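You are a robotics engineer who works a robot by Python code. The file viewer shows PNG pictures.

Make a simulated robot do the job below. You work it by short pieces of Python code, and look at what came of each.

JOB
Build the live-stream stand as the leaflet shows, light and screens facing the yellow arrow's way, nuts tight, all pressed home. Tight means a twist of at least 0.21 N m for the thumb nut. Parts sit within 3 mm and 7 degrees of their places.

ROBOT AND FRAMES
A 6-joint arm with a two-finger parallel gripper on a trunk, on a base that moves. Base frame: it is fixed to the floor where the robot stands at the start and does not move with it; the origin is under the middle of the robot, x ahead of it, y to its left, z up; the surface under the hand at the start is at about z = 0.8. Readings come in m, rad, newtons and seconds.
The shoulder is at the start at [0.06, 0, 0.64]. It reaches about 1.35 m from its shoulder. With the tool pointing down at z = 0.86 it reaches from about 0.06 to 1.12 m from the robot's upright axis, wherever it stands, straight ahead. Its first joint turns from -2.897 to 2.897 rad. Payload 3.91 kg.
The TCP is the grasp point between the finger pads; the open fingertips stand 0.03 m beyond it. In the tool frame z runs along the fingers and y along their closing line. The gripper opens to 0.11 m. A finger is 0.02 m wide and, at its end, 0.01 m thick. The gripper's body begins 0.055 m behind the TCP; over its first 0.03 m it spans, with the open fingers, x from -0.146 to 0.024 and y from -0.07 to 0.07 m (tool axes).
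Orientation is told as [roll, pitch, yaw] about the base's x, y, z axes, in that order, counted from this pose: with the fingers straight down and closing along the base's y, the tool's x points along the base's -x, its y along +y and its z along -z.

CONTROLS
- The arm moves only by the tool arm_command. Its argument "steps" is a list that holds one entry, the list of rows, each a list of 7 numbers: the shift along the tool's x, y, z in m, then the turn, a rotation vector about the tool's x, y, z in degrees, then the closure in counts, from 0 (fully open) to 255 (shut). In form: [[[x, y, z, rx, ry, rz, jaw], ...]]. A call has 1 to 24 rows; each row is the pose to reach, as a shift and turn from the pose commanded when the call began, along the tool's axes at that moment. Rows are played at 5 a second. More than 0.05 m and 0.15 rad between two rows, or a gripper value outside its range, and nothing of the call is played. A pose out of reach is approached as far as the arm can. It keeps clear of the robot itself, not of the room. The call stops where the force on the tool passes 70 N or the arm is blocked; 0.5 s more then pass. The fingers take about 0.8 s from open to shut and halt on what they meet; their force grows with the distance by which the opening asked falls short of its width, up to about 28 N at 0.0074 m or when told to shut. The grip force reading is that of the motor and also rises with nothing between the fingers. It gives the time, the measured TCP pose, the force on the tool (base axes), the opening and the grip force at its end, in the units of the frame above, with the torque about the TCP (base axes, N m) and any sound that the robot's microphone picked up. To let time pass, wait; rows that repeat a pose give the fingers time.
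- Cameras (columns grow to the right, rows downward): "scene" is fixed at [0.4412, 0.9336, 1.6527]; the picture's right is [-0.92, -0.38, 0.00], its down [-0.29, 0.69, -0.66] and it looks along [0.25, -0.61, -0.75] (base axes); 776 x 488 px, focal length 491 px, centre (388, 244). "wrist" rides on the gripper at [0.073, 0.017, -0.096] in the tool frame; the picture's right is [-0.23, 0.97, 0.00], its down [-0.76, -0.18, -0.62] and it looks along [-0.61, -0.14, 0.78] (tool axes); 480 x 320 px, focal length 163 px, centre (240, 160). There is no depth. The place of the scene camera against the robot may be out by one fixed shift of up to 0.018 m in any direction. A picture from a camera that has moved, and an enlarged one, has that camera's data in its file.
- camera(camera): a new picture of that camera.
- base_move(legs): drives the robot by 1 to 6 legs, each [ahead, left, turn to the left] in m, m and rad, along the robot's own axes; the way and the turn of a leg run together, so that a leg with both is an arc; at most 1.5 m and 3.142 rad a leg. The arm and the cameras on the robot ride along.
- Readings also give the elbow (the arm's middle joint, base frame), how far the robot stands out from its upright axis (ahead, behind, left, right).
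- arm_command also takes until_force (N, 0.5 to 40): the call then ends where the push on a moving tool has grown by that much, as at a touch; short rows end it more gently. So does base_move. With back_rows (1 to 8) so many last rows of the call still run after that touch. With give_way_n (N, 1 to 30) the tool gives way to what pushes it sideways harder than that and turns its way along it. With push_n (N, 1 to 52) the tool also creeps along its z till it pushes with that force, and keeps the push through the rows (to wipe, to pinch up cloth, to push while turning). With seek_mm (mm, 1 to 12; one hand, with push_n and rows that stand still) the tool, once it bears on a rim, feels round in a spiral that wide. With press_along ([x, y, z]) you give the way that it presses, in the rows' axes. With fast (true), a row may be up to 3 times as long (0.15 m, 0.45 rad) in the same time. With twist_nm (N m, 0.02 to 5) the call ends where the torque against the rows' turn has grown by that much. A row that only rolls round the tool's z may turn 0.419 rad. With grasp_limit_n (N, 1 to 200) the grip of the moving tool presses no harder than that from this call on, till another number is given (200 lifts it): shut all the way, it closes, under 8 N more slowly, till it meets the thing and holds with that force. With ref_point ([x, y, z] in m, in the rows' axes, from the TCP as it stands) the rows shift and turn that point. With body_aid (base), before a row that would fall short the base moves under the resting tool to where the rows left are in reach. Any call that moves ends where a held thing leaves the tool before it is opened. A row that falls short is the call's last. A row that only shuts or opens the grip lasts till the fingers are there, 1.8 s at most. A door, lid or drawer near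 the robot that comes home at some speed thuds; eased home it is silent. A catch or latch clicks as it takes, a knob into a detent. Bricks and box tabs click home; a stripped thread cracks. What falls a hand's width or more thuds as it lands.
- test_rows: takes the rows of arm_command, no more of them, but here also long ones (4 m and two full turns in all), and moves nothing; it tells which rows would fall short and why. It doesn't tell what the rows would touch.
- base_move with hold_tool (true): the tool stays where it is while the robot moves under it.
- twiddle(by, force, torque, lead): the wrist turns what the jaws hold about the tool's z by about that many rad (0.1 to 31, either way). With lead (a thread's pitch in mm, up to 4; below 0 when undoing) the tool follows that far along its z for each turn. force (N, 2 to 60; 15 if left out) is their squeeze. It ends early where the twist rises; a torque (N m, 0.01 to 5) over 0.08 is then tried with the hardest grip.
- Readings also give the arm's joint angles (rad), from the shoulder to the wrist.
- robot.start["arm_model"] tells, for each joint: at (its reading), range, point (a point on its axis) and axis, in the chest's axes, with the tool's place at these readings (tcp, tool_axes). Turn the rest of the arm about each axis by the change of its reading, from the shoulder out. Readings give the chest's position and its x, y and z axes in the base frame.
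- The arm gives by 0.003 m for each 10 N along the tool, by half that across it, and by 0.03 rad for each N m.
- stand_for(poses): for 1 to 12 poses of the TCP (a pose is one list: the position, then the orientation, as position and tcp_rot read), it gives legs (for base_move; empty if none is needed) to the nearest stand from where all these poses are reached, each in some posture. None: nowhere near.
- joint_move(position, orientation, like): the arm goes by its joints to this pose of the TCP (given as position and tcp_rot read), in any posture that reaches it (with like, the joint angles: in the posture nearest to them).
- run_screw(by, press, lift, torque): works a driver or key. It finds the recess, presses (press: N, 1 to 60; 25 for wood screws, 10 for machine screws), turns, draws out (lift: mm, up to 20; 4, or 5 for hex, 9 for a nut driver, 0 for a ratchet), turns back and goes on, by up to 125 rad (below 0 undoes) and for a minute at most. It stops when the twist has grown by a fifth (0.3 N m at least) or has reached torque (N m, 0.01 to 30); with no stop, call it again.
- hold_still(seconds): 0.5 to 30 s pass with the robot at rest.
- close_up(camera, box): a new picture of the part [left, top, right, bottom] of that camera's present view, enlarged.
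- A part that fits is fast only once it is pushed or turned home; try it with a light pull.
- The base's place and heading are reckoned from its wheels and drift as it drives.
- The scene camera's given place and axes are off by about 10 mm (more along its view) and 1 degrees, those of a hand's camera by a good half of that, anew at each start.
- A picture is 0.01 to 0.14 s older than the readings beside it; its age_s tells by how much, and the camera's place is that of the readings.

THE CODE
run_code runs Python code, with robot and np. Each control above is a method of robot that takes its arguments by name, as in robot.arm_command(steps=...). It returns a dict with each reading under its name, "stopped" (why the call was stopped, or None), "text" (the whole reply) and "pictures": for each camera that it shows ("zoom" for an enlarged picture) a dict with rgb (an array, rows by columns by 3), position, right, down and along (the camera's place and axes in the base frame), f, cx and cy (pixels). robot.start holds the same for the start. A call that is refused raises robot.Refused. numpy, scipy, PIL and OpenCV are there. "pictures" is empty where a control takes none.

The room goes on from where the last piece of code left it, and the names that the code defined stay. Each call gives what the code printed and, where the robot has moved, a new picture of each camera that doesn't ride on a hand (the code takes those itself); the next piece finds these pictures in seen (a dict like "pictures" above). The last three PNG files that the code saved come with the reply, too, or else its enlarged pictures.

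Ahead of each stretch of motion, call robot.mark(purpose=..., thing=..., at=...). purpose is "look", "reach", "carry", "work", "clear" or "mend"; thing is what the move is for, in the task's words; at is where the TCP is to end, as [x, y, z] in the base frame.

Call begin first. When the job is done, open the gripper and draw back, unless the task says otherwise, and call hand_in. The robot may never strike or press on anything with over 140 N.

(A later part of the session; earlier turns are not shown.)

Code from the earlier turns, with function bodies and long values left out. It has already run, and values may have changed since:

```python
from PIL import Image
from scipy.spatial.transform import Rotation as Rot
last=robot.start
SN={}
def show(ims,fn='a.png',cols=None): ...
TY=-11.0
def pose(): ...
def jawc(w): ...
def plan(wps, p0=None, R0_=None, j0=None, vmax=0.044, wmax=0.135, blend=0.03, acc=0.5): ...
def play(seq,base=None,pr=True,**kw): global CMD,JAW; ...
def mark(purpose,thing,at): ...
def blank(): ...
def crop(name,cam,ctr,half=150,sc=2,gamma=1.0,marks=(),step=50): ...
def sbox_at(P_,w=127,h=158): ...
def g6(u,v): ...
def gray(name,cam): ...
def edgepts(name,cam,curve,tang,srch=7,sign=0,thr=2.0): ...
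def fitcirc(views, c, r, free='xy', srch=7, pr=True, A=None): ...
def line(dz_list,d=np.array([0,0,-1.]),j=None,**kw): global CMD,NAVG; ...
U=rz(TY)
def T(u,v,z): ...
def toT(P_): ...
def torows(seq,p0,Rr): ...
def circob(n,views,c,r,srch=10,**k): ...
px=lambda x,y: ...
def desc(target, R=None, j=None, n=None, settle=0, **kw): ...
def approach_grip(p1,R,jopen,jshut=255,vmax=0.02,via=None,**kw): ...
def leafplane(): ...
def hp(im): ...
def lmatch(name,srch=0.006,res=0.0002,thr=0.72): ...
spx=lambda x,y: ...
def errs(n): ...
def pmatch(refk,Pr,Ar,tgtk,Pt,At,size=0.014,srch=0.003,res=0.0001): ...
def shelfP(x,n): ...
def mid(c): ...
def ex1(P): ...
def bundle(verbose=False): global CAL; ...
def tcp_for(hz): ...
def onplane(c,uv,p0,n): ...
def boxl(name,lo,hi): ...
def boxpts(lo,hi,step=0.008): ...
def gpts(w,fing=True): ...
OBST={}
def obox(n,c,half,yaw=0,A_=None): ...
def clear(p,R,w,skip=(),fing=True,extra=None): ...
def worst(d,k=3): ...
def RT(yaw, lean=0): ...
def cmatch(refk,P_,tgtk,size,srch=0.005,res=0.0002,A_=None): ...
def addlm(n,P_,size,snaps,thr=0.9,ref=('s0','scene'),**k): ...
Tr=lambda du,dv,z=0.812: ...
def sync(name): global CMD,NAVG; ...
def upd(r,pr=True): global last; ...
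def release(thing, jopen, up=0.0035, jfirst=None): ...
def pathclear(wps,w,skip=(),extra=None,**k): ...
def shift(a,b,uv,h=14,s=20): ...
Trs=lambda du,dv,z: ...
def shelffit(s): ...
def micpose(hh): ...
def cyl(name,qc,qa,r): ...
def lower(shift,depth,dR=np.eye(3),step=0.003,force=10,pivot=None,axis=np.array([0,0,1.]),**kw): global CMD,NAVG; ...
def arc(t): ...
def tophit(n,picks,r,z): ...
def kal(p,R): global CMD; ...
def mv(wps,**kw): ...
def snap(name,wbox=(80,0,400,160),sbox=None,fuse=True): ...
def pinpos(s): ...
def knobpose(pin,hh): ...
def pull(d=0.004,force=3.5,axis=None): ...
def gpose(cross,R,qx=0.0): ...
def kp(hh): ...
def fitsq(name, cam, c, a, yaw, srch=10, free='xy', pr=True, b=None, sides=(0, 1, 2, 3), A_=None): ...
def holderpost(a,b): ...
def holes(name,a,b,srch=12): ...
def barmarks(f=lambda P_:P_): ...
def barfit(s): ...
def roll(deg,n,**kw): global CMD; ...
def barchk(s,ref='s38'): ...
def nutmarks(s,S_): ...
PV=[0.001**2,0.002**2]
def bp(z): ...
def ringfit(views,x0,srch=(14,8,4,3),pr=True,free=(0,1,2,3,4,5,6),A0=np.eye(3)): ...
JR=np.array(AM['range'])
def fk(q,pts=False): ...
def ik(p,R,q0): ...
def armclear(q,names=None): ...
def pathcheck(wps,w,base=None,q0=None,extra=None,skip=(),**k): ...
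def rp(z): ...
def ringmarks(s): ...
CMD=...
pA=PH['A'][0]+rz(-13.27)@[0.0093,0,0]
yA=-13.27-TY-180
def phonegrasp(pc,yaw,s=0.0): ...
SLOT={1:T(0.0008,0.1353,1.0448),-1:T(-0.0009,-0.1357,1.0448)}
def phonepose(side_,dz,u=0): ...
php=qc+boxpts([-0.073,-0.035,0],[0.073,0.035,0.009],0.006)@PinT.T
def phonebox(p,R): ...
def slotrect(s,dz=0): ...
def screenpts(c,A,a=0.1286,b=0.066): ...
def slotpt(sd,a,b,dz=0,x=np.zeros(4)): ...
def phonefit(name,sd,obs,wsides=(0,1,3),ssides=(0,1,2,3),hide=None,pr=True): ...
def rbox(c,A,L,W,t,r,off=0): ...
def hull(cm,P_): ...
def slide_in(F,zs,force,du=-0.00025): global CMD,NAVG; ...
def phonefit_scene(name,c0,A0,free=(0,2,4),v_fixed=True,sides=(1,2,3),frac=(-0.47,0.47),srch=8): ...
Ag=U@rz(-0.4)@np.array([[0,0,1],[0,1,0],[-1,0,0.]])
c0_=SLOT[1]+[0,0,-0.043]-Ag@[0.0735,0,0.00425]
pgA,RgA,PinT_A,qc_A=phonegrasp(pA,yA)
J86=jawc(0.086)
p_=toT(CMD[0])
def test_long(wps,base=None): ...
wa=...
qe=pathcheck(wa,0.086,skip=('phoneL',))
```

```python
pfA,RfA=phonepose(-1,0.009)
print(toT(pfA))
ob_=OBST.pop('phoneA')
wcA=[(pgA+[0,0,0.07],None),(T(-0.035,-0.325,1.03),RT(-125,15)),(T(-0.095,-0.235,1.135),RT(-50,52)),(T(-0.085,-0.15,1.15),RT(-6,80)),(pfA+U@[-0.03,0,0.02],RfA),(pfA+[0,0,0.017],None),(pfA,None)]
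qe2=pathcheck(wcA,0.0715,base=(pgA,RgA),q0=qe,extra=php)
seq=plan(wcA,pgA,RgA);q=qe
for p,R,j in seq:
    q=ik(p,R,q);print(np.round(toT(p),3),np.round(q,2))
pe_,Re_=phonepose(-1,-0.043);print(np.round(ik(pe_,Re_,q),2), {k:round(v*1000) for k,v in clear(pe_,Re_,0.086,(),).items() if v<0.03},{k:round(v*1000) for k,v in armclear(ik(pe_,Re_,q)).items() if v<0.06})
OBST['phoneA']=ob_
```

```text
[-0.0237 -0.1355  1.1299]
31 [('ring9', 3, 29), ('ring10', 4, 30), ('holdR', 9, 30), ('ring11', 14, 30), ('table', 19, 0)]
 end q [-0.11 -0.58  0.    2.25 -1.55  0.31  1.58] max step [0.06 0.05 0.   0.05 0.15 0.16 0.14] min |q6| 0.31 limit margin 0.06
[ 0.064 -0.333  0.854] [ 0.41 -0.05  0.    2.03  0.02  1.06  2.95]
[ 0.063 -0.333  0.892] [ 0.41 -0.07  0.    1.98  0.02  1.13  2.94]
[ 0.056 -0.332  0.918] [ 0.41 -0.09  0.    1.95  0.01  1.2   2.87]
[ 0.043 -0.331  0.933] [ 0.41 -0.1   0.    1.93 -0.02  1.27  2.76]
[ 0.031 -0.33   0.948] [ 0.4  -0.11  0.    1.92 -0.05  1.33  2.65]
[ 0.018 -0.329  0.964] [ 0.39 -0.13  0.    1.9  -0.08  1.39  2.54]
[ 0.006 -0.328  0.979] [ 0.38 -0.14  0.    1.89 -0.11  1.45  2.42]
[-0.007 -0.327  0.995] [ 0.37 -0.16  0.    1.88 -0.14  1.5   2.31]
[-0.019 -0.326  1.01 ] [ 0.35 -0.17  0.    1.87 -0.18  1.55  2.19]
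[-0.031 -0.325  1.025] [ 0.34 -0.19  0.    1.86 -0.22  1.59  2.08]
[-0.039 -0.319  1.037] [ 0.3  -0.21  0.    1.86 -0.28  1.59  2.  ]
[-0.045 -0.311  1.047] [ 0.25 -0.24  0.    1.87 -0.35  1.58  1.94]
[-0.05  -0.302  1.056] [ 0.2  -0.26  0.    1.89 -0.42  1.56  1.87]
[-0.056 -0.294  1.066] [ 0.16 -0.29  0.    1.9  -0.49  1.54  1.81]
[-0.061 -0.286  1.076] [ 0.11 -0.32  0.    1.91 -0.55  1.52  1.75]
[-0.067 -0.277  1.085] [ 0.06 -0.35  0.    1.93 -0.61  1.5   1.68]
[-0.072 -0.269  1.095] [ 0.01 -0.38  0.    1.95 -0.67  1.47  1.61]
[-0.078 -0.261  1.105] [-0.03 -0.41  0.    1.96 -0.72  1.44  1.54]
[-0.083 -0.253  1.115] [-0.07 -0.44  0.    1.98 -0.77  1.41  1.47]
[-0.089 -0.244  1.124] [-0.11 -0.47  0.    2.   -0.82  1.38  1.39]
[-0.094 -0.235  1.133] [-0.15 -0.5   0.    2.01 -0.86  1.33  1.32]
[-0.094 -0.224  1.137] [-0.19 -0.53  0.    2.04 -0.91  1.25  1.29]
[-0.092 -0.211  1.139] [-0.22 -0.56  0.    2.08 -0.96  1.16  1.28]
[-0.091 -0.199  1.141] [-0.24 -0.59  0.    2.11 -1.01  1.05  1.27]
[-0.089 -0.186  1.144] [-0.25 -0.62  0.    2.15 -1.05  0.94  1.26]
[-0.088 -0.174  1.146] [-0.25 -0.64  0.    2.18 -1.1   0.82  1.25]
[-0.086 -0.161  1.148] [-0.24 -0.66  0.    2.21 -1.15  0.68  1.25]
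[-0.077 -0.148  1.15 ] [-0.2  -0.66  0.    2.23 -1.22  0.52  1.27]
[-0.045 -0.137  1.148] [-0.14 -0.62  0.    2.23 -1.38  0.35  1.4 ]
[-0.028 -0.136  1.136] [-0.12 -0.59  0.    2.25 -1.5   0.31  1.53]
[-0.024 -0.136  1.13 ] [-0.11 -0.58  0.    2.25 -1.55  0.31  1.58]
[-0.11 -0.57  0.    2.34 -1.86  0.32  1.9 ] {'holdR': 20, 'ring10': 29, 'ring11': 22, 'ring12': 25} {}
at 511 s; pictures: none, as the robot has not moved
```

```python
seq=plan(wa,*CMD)
cl=[round(clear(p,R,0.086,())['phoneL']*1000) for p,R,j in seq[:8]];print(cl)
assert min(cl)>=4
release('phone',J86,up=0.0)
print(last['gripper_width'],last['force'])
mark('reach','phone',pgA)
r=mv(wa)
snap('p4',wbox=(120,0,400,200),sbox=sbox_at(SLOT[1]+[0,0,0.02],127,158))
c4,A4=phonefit_scene('p4',c0_,Ag,free=(0,2,3,4,5))
a=crop('p4','scene',SLOT[1]+[0,0,0.02],(200,330),1.6,gamma=0.8)
b=crop('p4','wrist',pA,(620,560),0.95,gamma=0.8,marks=[screenpts(pA,RT(yA))])
show([a,b])
```

```text
[7, 37, 62, 69, 67, 81, 104, 131]
0.0855 [0.5, -0.5, -1.1]
t 515.8 p [0.4771, 0.0389, 1.0642] rpy [  6.2 -31.5 -99.4] F [0.6, 0.4, 0.8] T [0.0, 0.01, 0.02] w 0.0855 0.0 | None []
t 519.3 p [0.5968, -0.087, 0.8761] rpy [ -0.1   5.8 166.4] F [0.7, 0.8, -0.3] T [-0.01, -0.01, 0.04] w 0.0855 0.1 | None []
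read-cmd [-1.4 -0.9 -1. ] [ 2.8  3.2 -5.8]
cam-cmd [-0.9  0.8 -0.1] [-2.8 -2.6 -1.8]
n 71 x [ 0.1  0.3 -0.9 -0.9  0. ] med 0.04 centre [-0.0034  0.1353  1.0756] foot [0.0009 0.1352 1.0021] up [-0.05  0.05] yaw -0.40
at 519 s; pictures: scene, a.png
```

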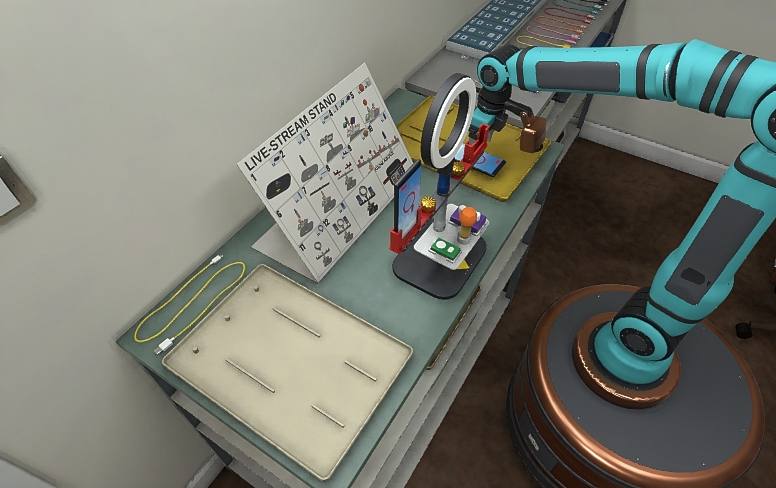

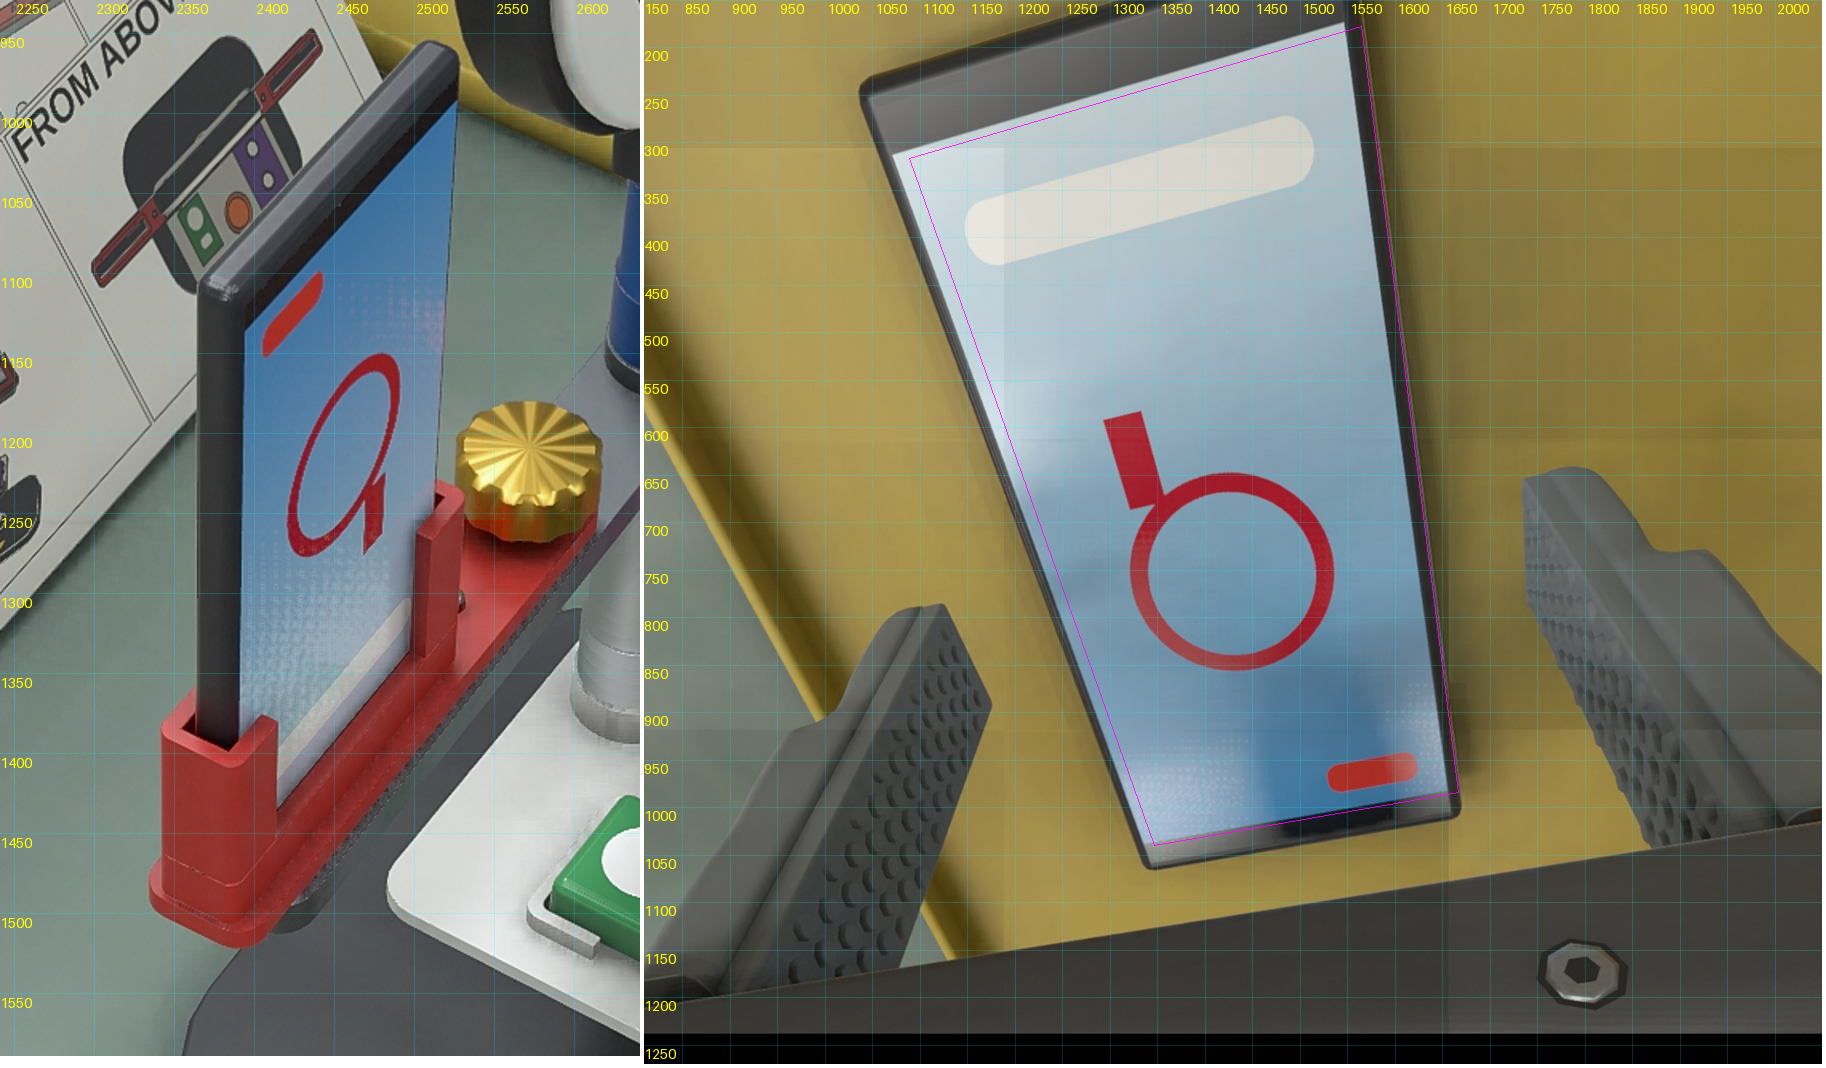

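```python
cA0=pA+U@[0.0006,0.0021,0]
cA,ywA=fitsq('p4','wrist',cA0,0.1293,TY+yA,b=0.066,free='xyt',srch=8)
cA_,yw_=fitsq('p4','wrist',cA,0.1293,ywA,b=0.066,free='xyzt',srch=5)
print(toT(cA),ywA-TY,toT(cA_),yw_-TY)
b=crop('p4','wrist',pA,(420,520),1.0,gamma=0.8,marks=[screenpts(cA,RT(ywA-TY),a=0.1293)])
show([b])
pgA,RgA,PinT,qc=phonegrasp(cA,ywA-TY);print(toT(pgA),PinT,qc,np.round(ik(pgA,RgA,np.array(last['joint angles'])),3),last['joint angles'])
print({k:round(v*1000) for k,v in clear(pgA,RgA,0.086,()).items() if v<0.03})
```

```text
rect [ 0.6024 -0.0848  0.8188] yaw -193.25 size 0.1293 0.0660 med 0.36
rect [ 0.6024 -0.0849  0.8182] yaw -193.25 size 0.1293 0.0660 med 0.25
[ 0.0678 -0.331   0.8188] -182.2500423227428 [ 0.0679 -0.3311  0.8182] -182.2520520308419
[ 0.0647 -0.3309  0.8371] [[ 0.9945 -0.     -0.1045]
 [ 0.      1.      0.    ]
 [ 0.1045 -0.      0.9945]] [0.0012 0.     0.0186] [ 0.41  -0.041  0.     2.055  0.022  1.024  2.949] [0.417, -0.07, 0.0, 2.005, 0.021, 1.103, 2.951]
{'table': 2, 'rimL': 28, 'phoneA': 6}
at 519 s; pictures: a.png
```

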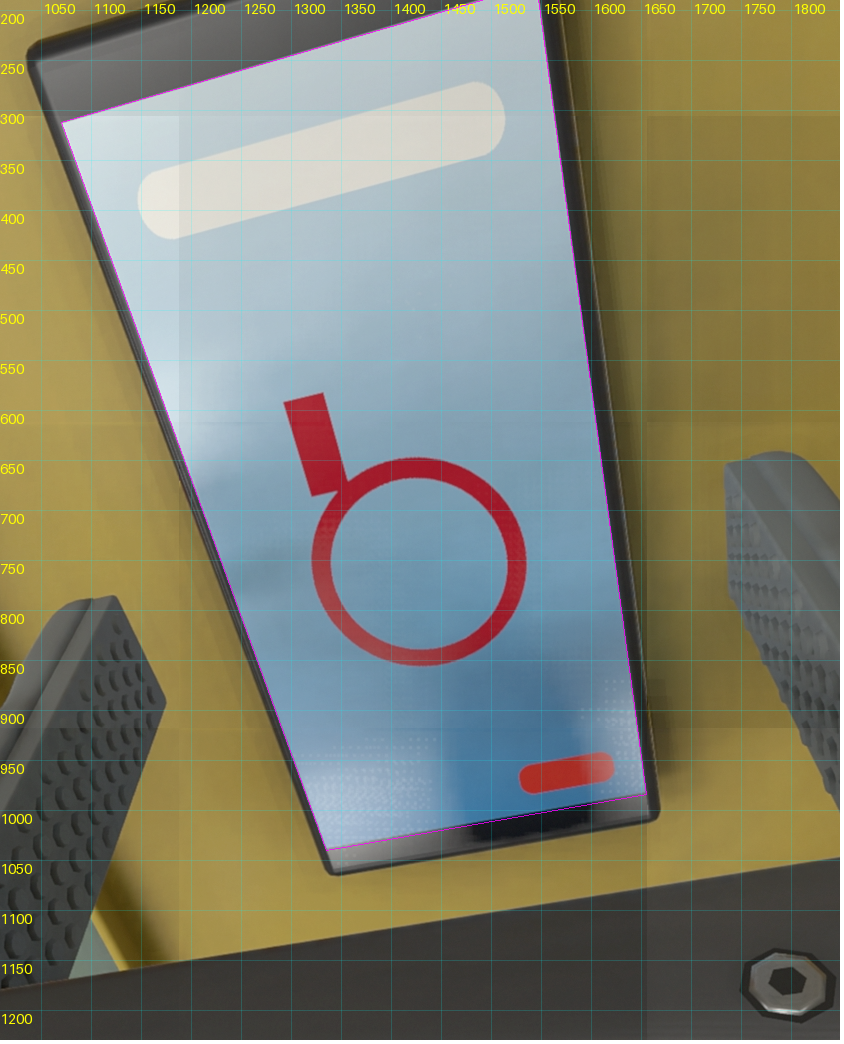

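```python
mark('reach','phone',pgA)
r=approach_grip(pgA,RgA,J86,via=pgA+[0,0,0.022],vmax=0.015)
print(r['stopped'])
snap('p5',wbox=(120,0,400,200),fuse=False)
s=SN['p5'];cc=s['pt']+s['Rt']@qc
cA2,yw2=fitsq('p5','wrist',cA,0.1293,ywA,b=0.066,free='xyt',srch=16,sides=(0,1,2,3))
print(np.round((s['Rt'].T@(cA2-s['pt'])-qc)*1000,1),toT(s['pt']))
b=crop('p5','wrist',np.array([1400,560]),(620,560),0.9,gamma=0.8,marks=[screenpts(cA2,RT(yw2-TY),a=0.1293)])
show([b])
```

```text
t 521.4 p [0.5973, -0.0867, 0.839] rpy [  0.2   6.1 166.8] F [0.7, -1.4, 1.2] T [-0.01, 0.12, 0.05] w 0.0715 27.9 | None ['mean force: [0.01, -0.44, 0.28]']
None
rect [ 0.6014 -0.0864  0.8188] yaw -193.09 size 0.1293 0.0660 med 0.19
[ 0.1 -0.3  1.1] [ 0.0637 -0.3328  0.8382]
at 521 s; pictures: scene, a.png
```

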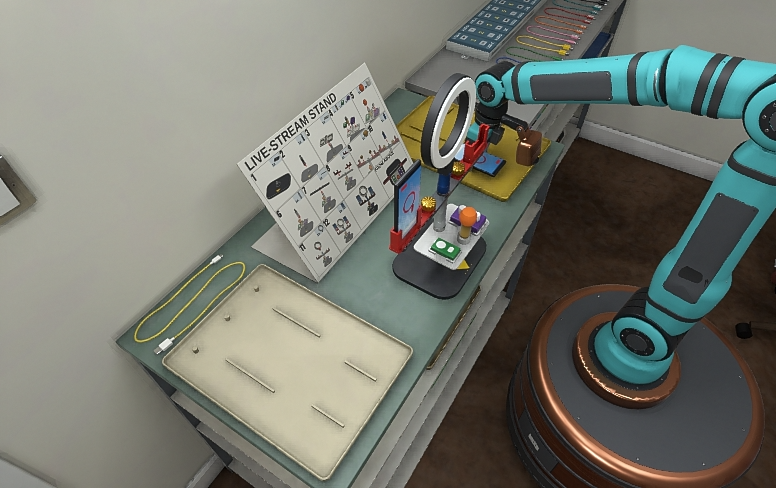

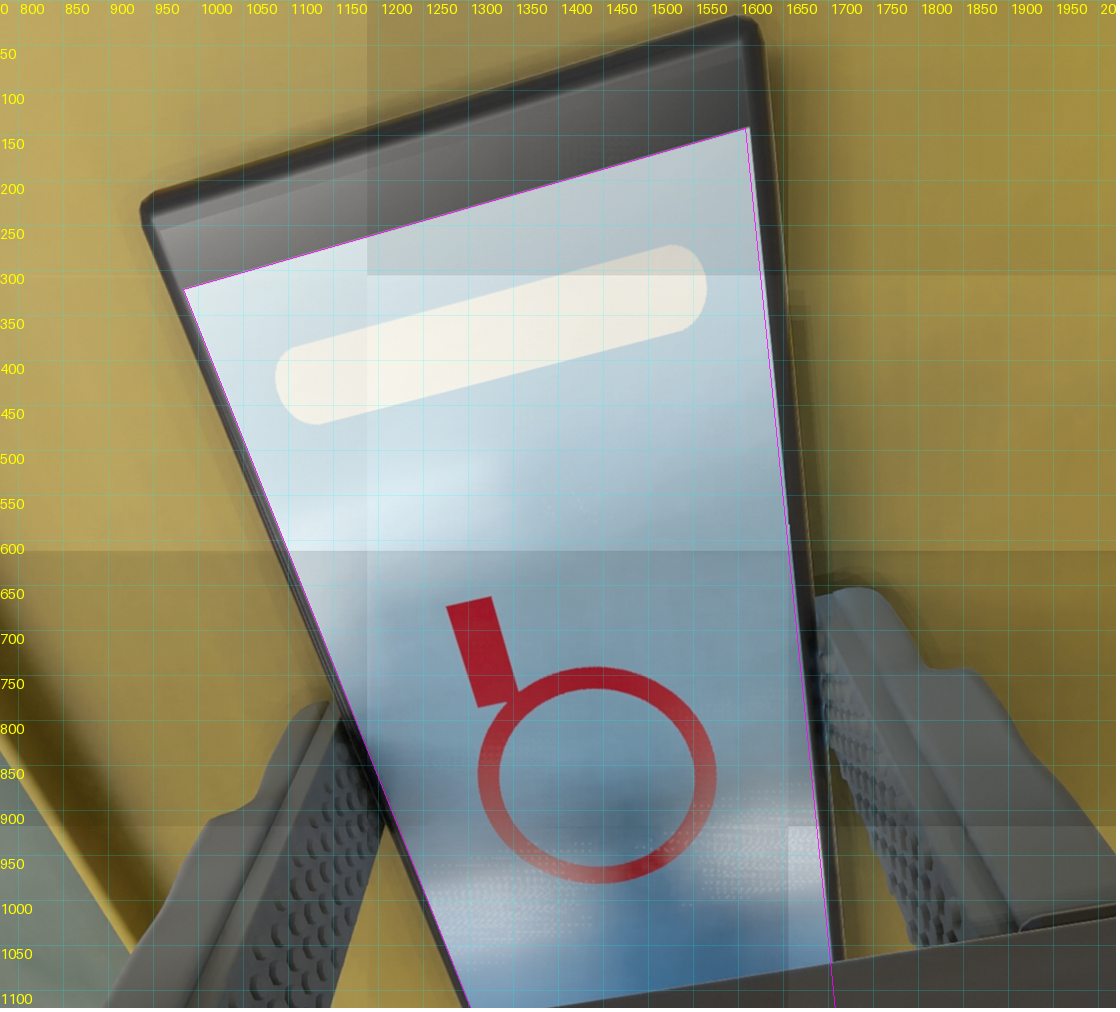

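```python
OBST.pop('phoneA')
pfA,RfA=phonepose(-1,0.010);pfA=pfA+U@[0,-0.001,0]
wcA=[(pgA+[0,0,0.075],None),(T(-0.035,-0.325,1.03),RT(-125,15)),(T(-0.095,-0.235,1.135),RT(-50,52)),(T(-0.085,-0.155,1.15),RT(-6,80)),(pfA+U@[-0.03,-0.003,0.02],RfA),(pfA+U@[0,-0.002,0.017],None),(pfA,None)]
qe2=pathcheck(wcA,0.0715,extra=php)
seq=plan(wcA,*CMD)
for i in range(20,len(seq)):
    p,R,j=seq[i];print(i,np.round(toT(p),3),{k:round(v*1000) for k,v in clear(p,R,0.0715,(),extra=php).items() if v<0.02})
test_long(wcA)
```

```text
31 [('ring10', 4, 30), ('ring9', 5, 30), ('holdR', 10, 30), ('ring11', 15, 30), ('table', 20, 0)]
 end q [-0.11 -0.58  0.    2.25 -1.55  0.3   1.58] max step [0.06 0.05 0.   0.05 0.16 0.17 0.14] min |q6| 0.30 limit margin 0.05
20 [-0.093 -0.236  1.133] {}
21 [-0.094 -0.225  1.137] {}
22 [-0.092 -0.213  1.139] {}
23 [-0.091 -0.201  1.141] {}
24 [-0.089 -0.189  1.144] {}
25 [-0.088 -0.178  1.146] {}
26 [-0.086 -0.166  1.148] {}
27 [-0.078 -0.153  1.15 ] {}
28 [-0.045 -0.141  1.149] {'ring9': 16, 'ring10': 16}
29 [-0.028 -0.137  1.137] {'holdR': 16, 'ring9': 5, 'ring10': 6, 'ring11': 19}
30 [-0.024 -0.137  1.131] {'holdR': 10, 'ring9': 5, 'ring10': 4, 'ring11': 15}
[  0.   0.  12.  20.  27.  43.  50.  58.  65.  79.  86.  93. 108. 115. 123. 137. 143. 149. 155. 166. 172. 177. 181. 181.]
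31 every row is in reach
at 521 s; pictures: scene
```

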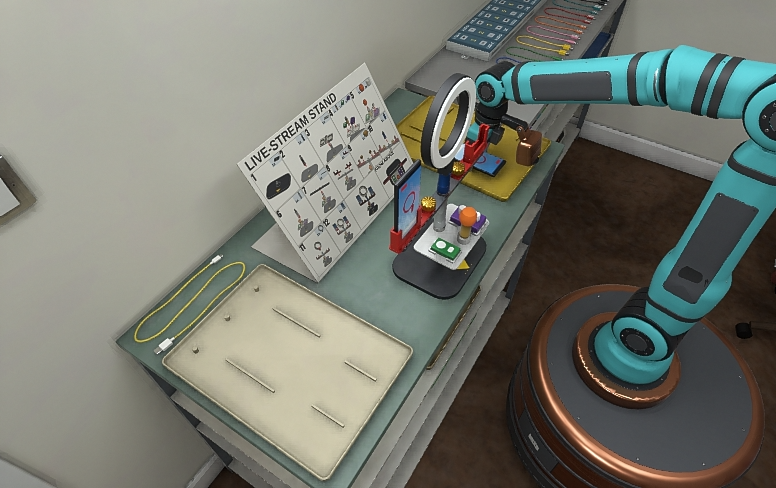

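```python
def frac(seq,f):
    i=min(int(f),len(seq)-2);t=f-i
    rv=Rot.from_matrix(seq[i+1][1]@seq[i][1].T).as_rotvec()
    return (seq[i][0]+t*(seq[i+1][0]-seq[i][0]),Rot.from_rotvec(rv*t).as_matrix()@seq[i][1],seq[i][2])
seq=plan(wcA,*CMD);n_=len(seq)-1
seq=seq[:n_-3]+[frac(seq,n_-4+f) for f in (0.85,1.45,1.95,2.45,2.9,3.4,3.85,4.0)]
mark('carry','phone',phonepose(-1,-0.0425)[0])
b_=CMD;r=play(seq,base=CMD)
d_=np.linalg.norm(CMD[0]-b_[0]);an=np.pi;PV[0]+=(0.004*d_)**2+0.0003**2;PV[1]+=(0.003*an)**2+(0.006*d_)**2
if not r['stopped']: print('read-cmd',*kal(*pose()))
snap('p6',wbox=(80,0,400,160),sbox=sbox_at(SLOT[-1]+[0,0,0.05],127,158))
s=SN['p6'];c0=s['pt']+s['Rt']@qc;A0=s['Rt']@PinT
print(toT(c0),np.round(U.T@A0,3))
mk=[screenpts(c0,A0),slotrect(-1)]
a=crop('p6','scene',SLOT[-1]+[0,0,0.05],(170,280),2.0,gamma=0.8,marks=mk)
b=crop('p6','wrist',np.array([1300,480]),(520,480),1.15,gamma=0.8,marks=mk)
show([a,b])
```

```text
t 525.5 p [0.471, 0.0099, 1.1051] rpy [  7.4 -41.8 -87.3] F [0.4, 0.9, -1.4] T [0.01, 0.01, 0.01] w 0.0715 28.4 | None []
t 529.2 p [0.5462, 0.124, 1.1302] rpy [  0.1 -84.2 -11.2] F [-0.7, -0.2, -1.2] T [0.0, 0.02, 0.04] w 0.0715 28.6 | None []
read-cmd [-3.4  0.4 -0.7] [-0.7 -3.9  4. ]
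cam-cmd [-1.3 -0.5  0.2] [ 1.3  0.5 -2.6]
[-0.0084 -0.1371  1.1274] [[ 0.003  0.004  1.   ]
 [ 0.001  1.    -0.004]
 [-1.     0.001  0.003]]
at 529 s; pictures: scene, a.png
```

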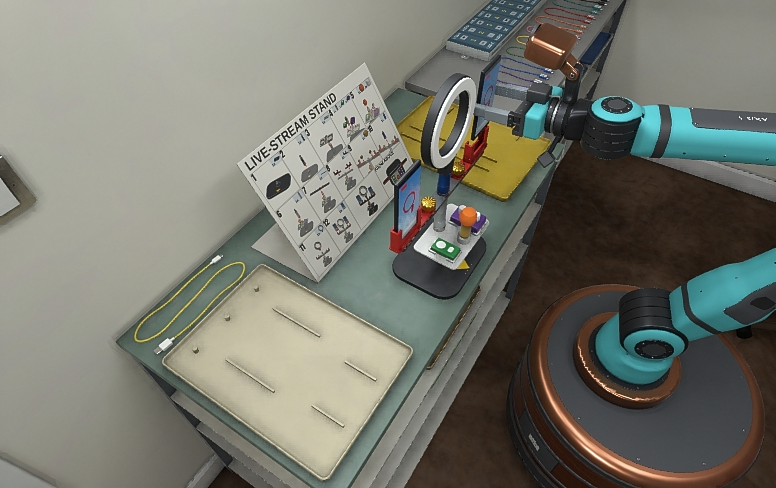

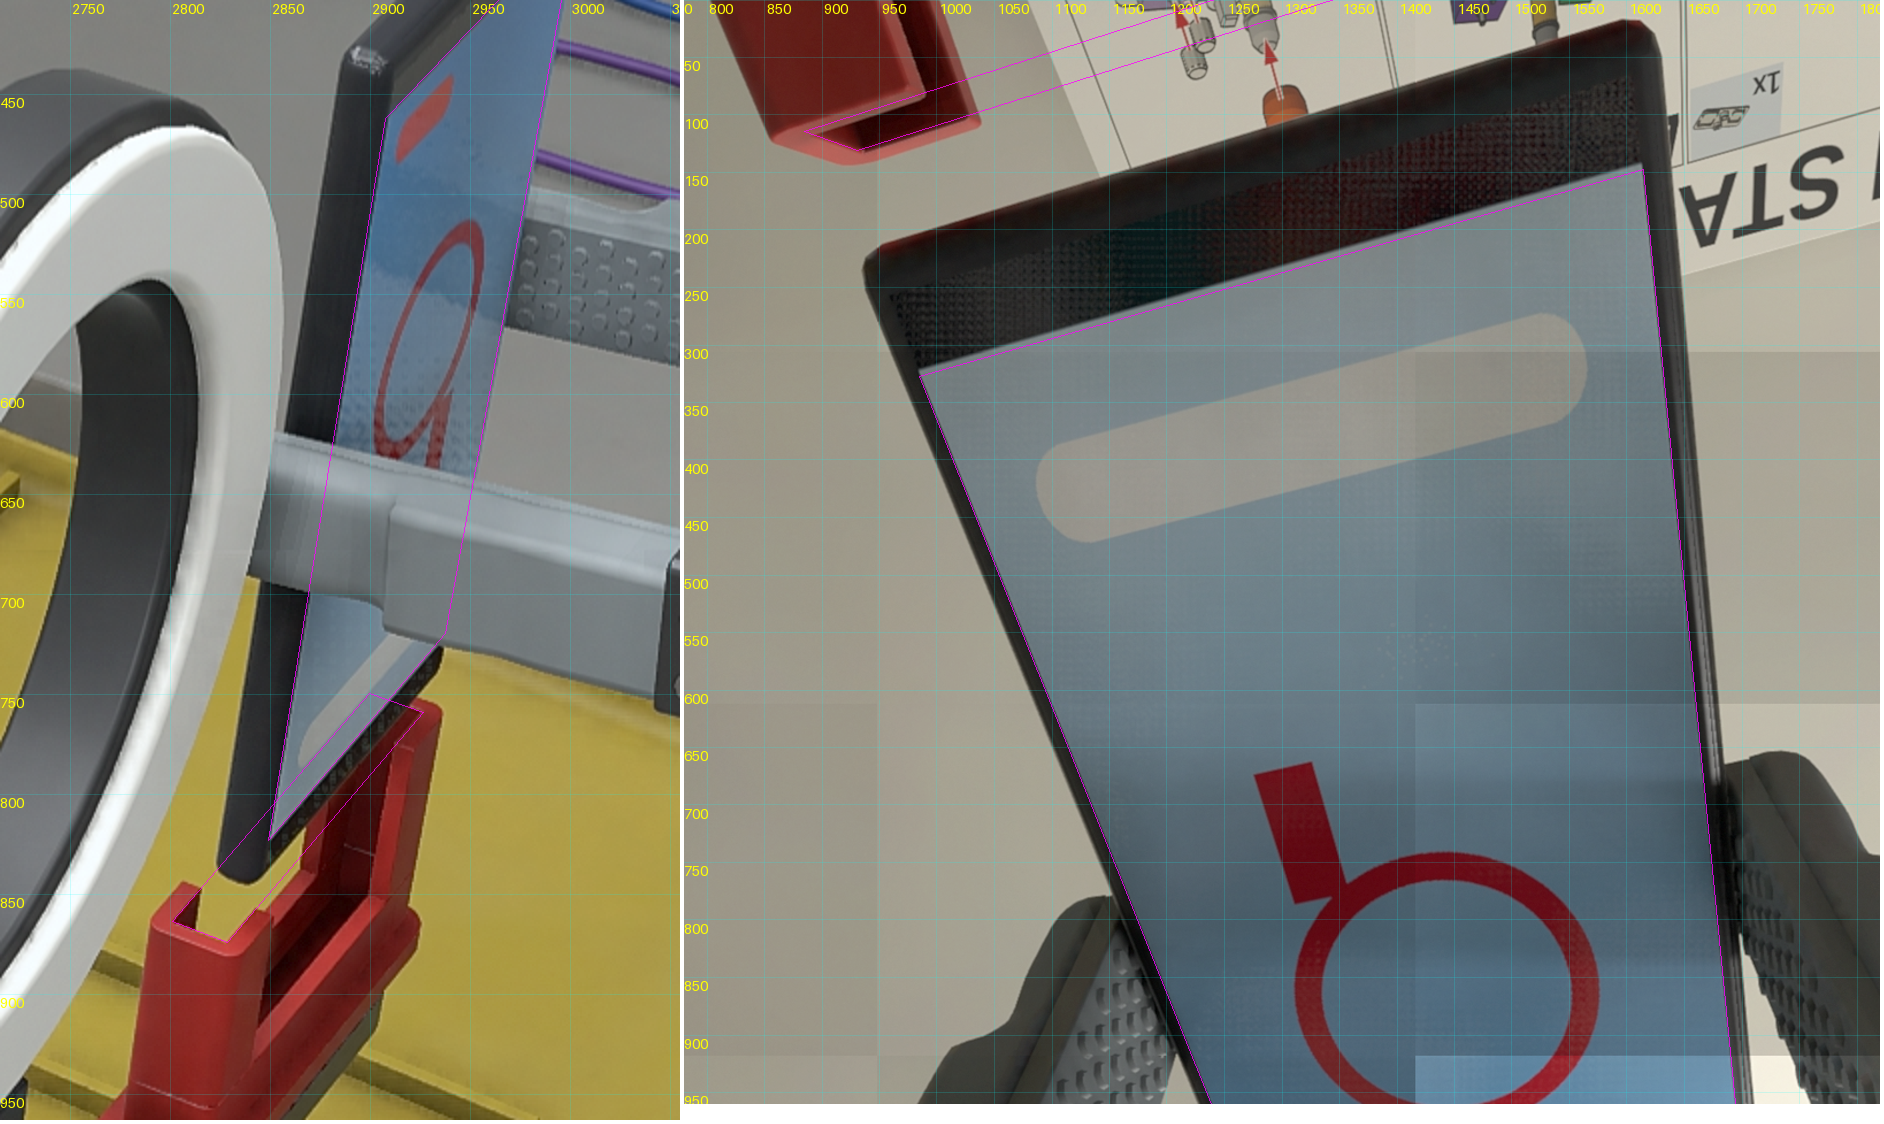

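```python
a=crop('p6','wrist',np.array([945,105]),(110,60),6,gamma=0.7,step=20)
c=crop('p6','scene',np.array([2825,850]),(45,36),10,gamma=0.7,step=10)
d=crop('p6','scene',np.array([2915,765]),(42,36),10,gamma=0.7,step=10)
Image.fromarray(a).save('a.png');Image.fromarray(np.hstack([c,d])).save('w.png')
```

```text
at 529 s; pictures: a.png, w.png
```

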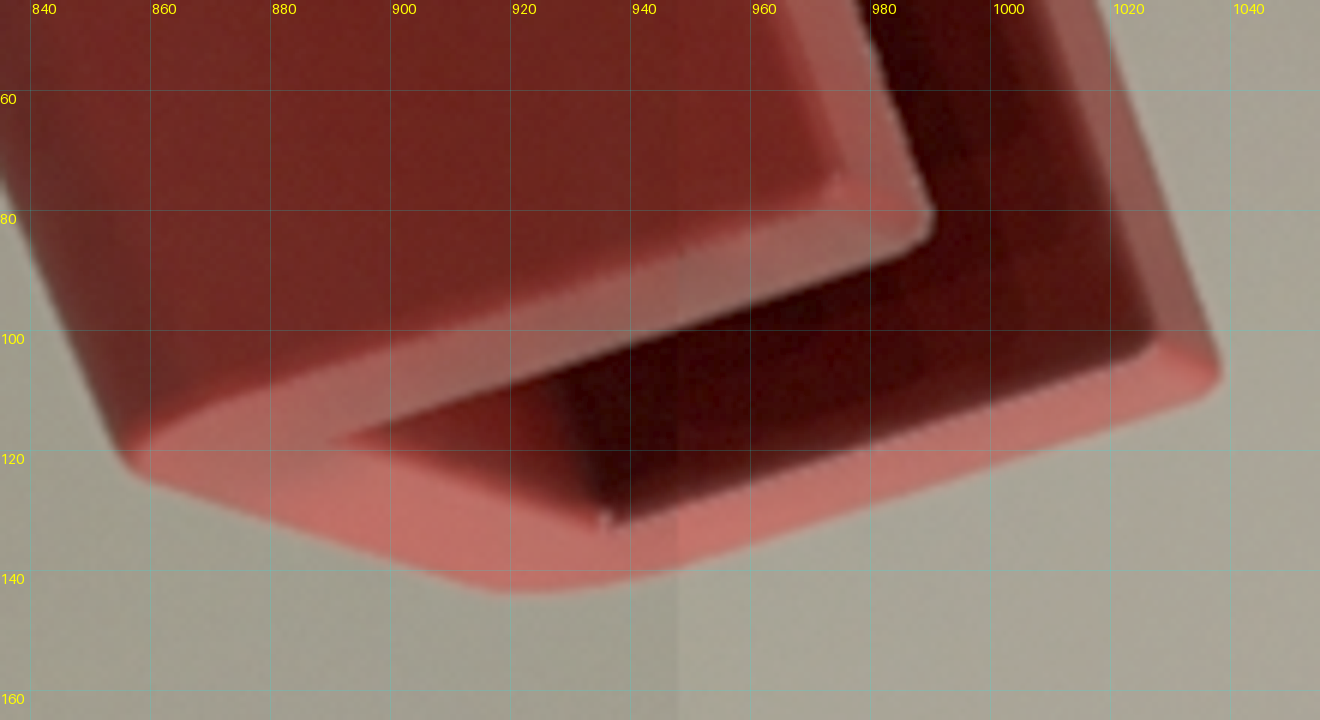

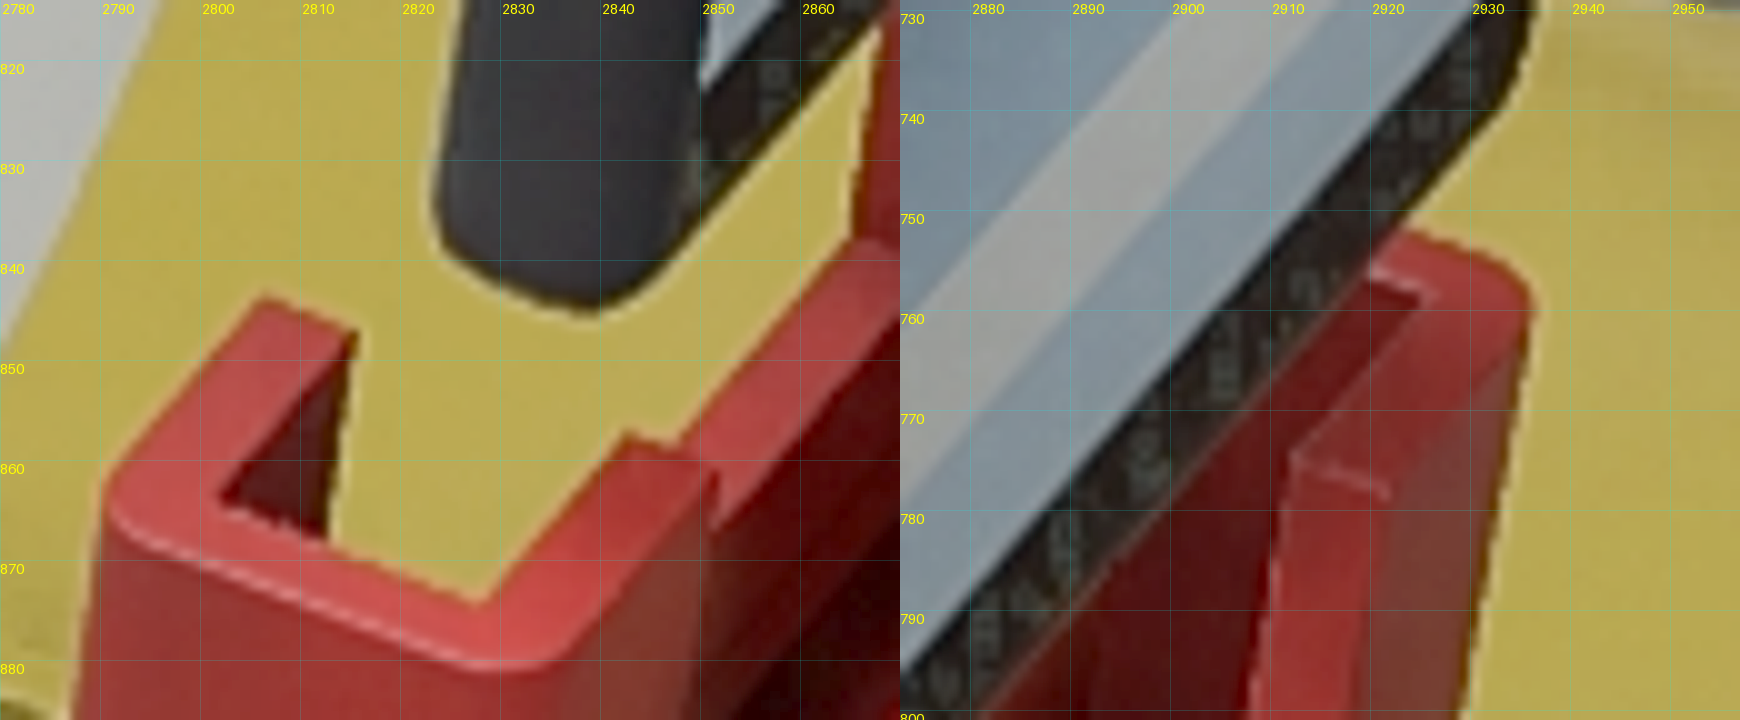

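```python
obs2=[('wrist',(-1,-1,0),(889,118.3)),('wrist',(1,-1,0),(936,133)),('wrist',(1,-1,1),(1028,102.3)),('wrist',(-1,-1,1),(990.5,84.5)),
     ('scene',(1,1,0),(2801.3,864.2)),('scene',(-1,1,0),(2828,874.5)),('scene',(-1,1,1),(2842.7,856.8)),('scene',(1,1,1),(2816,847)),('scene',(-1,-1,0),(2925.7,759)),('scene',(-1,-1,1),(2912.3,774.5))]
F2=phonefit('p6',-1,obs2)
a=crop('p6','scene',SLOT[-1]+[0,0,0.05],(170,280),2.0,gamma=0.8,marks=[screenpts(F2['c'],F2['A'])])
show([a])
```

```text
n [82, 87] x(mm/mrad) [-0.2 -0.4 -0.3  3.7 -1.4 -2.8  0.1 -0.1 -0.1  4.1 -1.3 -0.8  0.2  0.2  0.1  1.8  1.6  0.3 -0.3]
pt res [ 0.8 -1.  -0.   0.1  0.1  0.8 -0.7 -0.1 -0.6 -0.7  0.9 -0.6  0.8  0.3 -0.5 -0.6  0.2  0.2 -0.3  1.5] edge med 0.05
foot rel slot (u,v,z) mm [-2.94 -1.7   7.67] rot needed (bench) deg [-0.25  0.27  0.12] sd [0.2 0.6 0.4 3.9 2.2 2.8]
at 529 s; pictures: a.png
```

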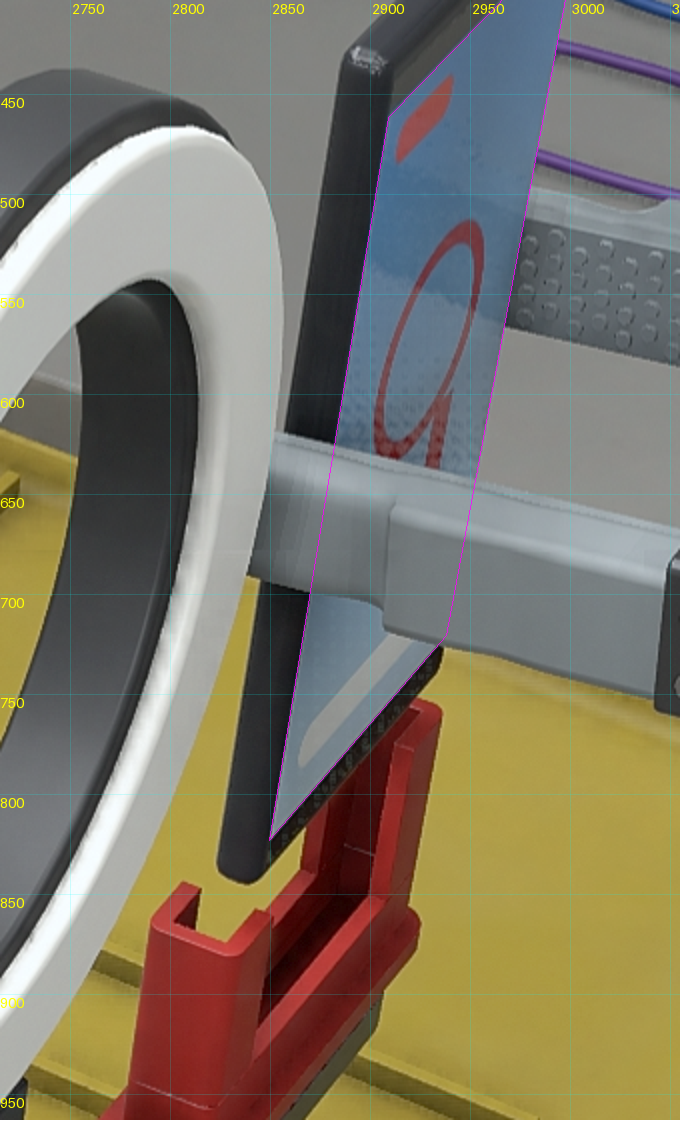

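```python
zs=np.r_[0.0005,0.002,0.0045,0.007,0.009,0.0115,np.linspace(0.0155,0.049,8),0.0508,0.052,0.053,0.054,0.055,0.056,0.057,0.057]
print(len(zs))
r=slide_in(F2,zs,9,du=0.0)
snap('p7',wbox=(80,0,400,160),sbox=sbox_at(SLOT[-1]+[0,0,0.03],127,158),fuse=False)
c0R=SLOT[-1]+[0,0,-0.0425]-Ag@[0.0735,0,0.00425]
c7,A7=phonefit_scene('p7',c0R,Ag,free=(0,2,3,4,5))
a=crop('p7','scene',SLOT[-1]+[0,0,0.02],(170,280),2.0,gamma=0.8,marks=[slotrect(-1),screenpts(c7,A7)])
b=crop('p7','wrist',np.array([1350,480]),(620,480),1.0,gamma=0.8)
show([a,b])
```

```text
22
t 533.9 p [0.5503, 0.1237, 1.0797] rpy [  0.7 -84.4 -12. ] F [-0.2, 0.5, 0.3] T [0.0, -0.01, 0.0] w 0.0715 28.1 | stopped in row 21: the force on the tool changed by as much as was asked; the commanded po []
went down 50.9 mm
n 51 x [-0.8 -0.5  1.1 -7.1 -1.6] med 0.05 centre [-0.0059 -0.1357  1.0753] foot [-0.0011 -0.1356  1.0018] up [-0.41 -0.06] yaw -0.49
at 534 s; pictures: scene, a.png
```

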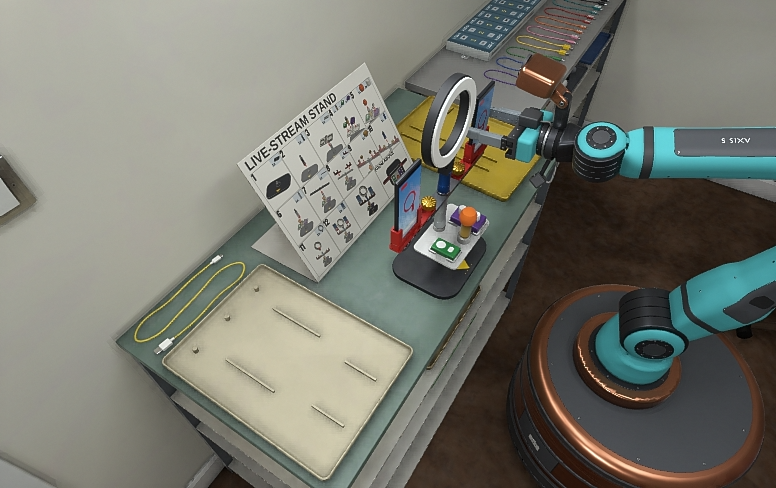

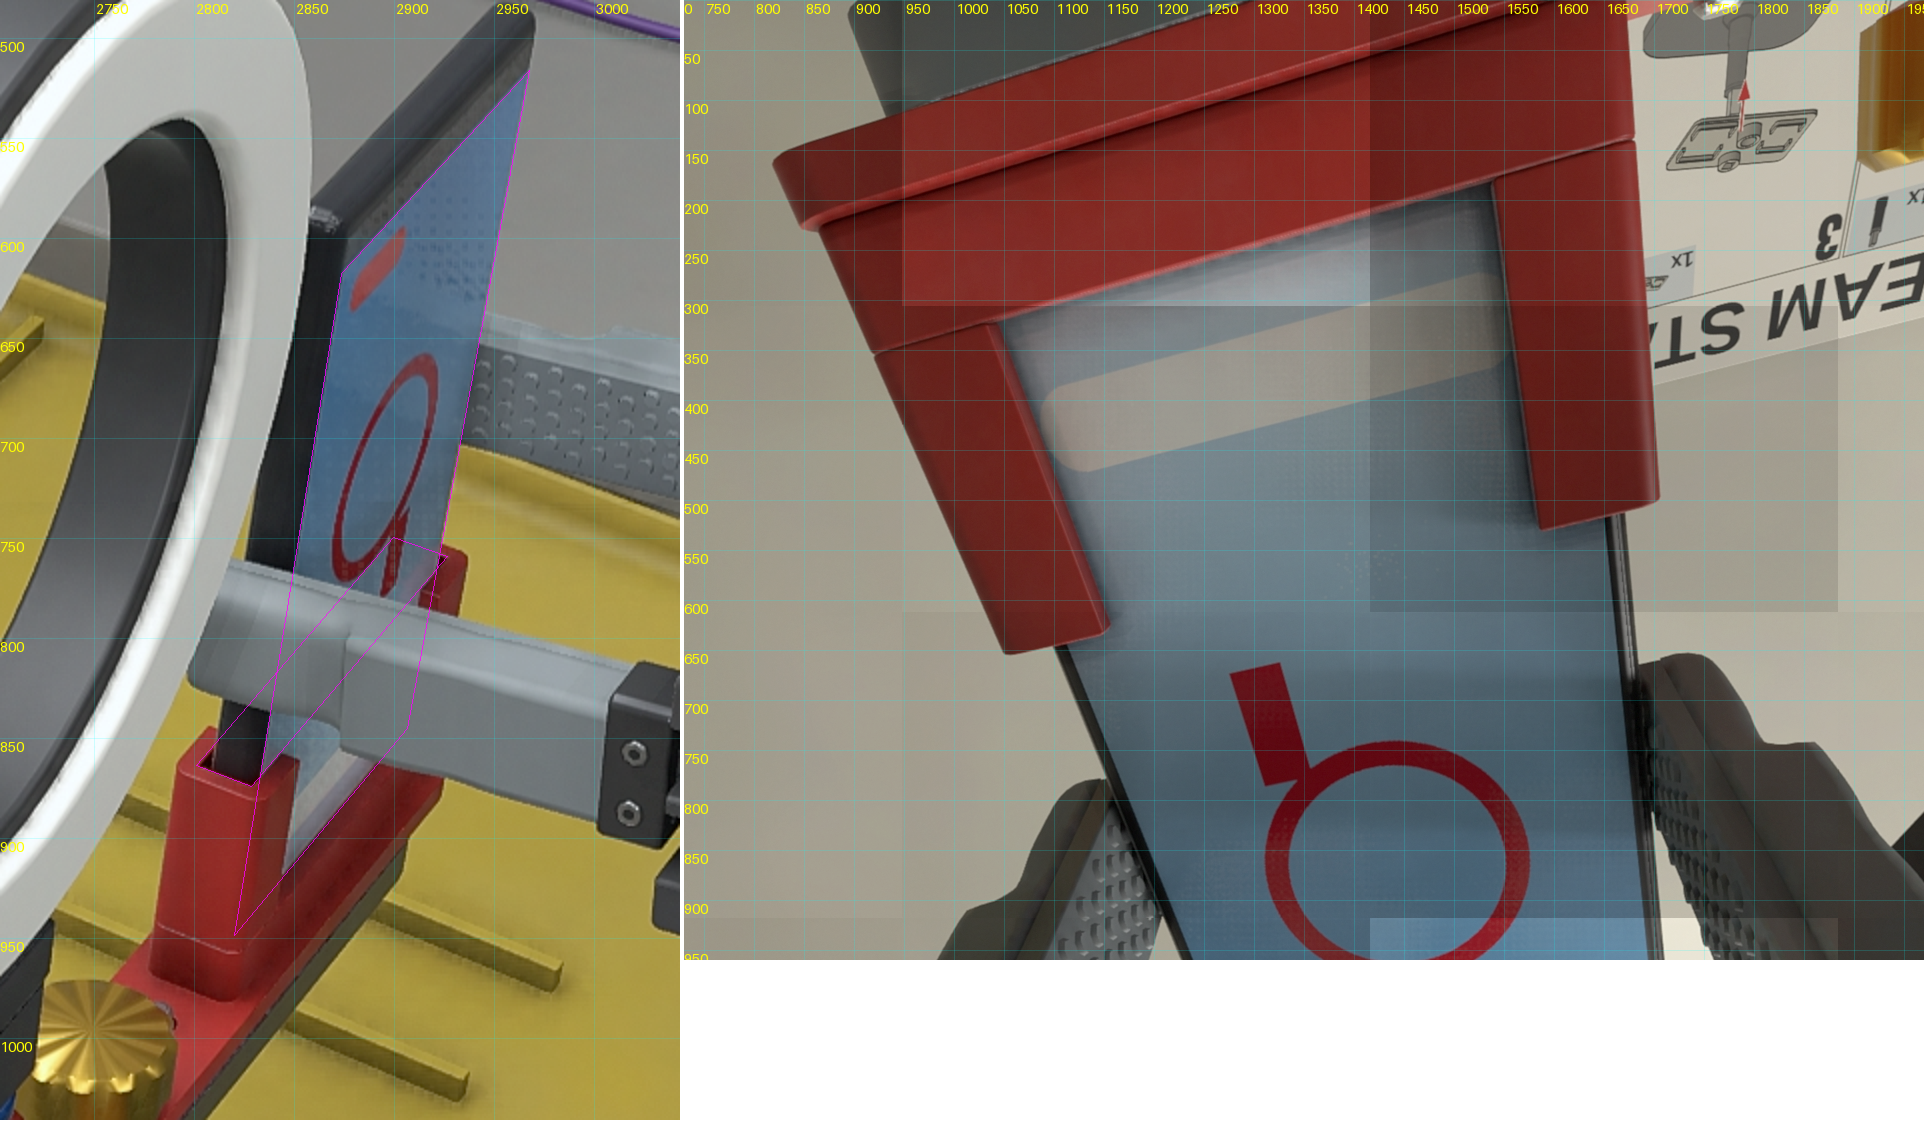

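```python
obox('phoneR',(-0.0009,-0.1357,1.075),(0.0045,0.036,0.0735))
p_=toT(CMD[0]);print(p_)
wb=[(T(-0.08,p_[1],p_[2]+0.002),None,J86),(T(-0.15,p_[1]-0.005,1.10),RT(0,72),0)]
pathcheck(wb,0.086);test_long(wb)
seq=plan(wb,*CMD,vmax=0.03)
for p,R,j in seq: print(np.round(toT(p),3),round(j),{k:round(v*1000) for k,v in clear(p,R,0.11-j/255*0.11,()).items() if v<0.03})
```

```text
[-0.0234 -0.135   1.0797]
5 [('phoneR', 7, 0), ('holdR', 22, 0), ('ring11', 24, 0), ('ring12', 28, 0), ('ring10', 30, 0)]
 end q [-0.3  -0.8   0.    2.31 -0.91  0.61  0.97] max step [0.06 0.07 0.   0.03 0.4  0.1  0.39] min |q6| 0.33 limit margin 0.19
[ 0.  1.  6. 10. 12.]
5 every row is in reach
[-0.033 -0.135  1.08 ] 220 {'holdR': 22, 'phoneR': -3}
[-0.056 -0.135  1.081] 142 {'holdR': 27, 'phoneR': 19}
[-0.081 -0.136  1.083] 75 {}
[-0.105 -0.137  1.088] 37 {}
[-0.129 -0.139  1.094] 17 {}
[-0.144 -0.14   1.098] 5 {}
[-0.15 -0.14  1.1 ] 0 {}
at 534 s; pictures: scene
```

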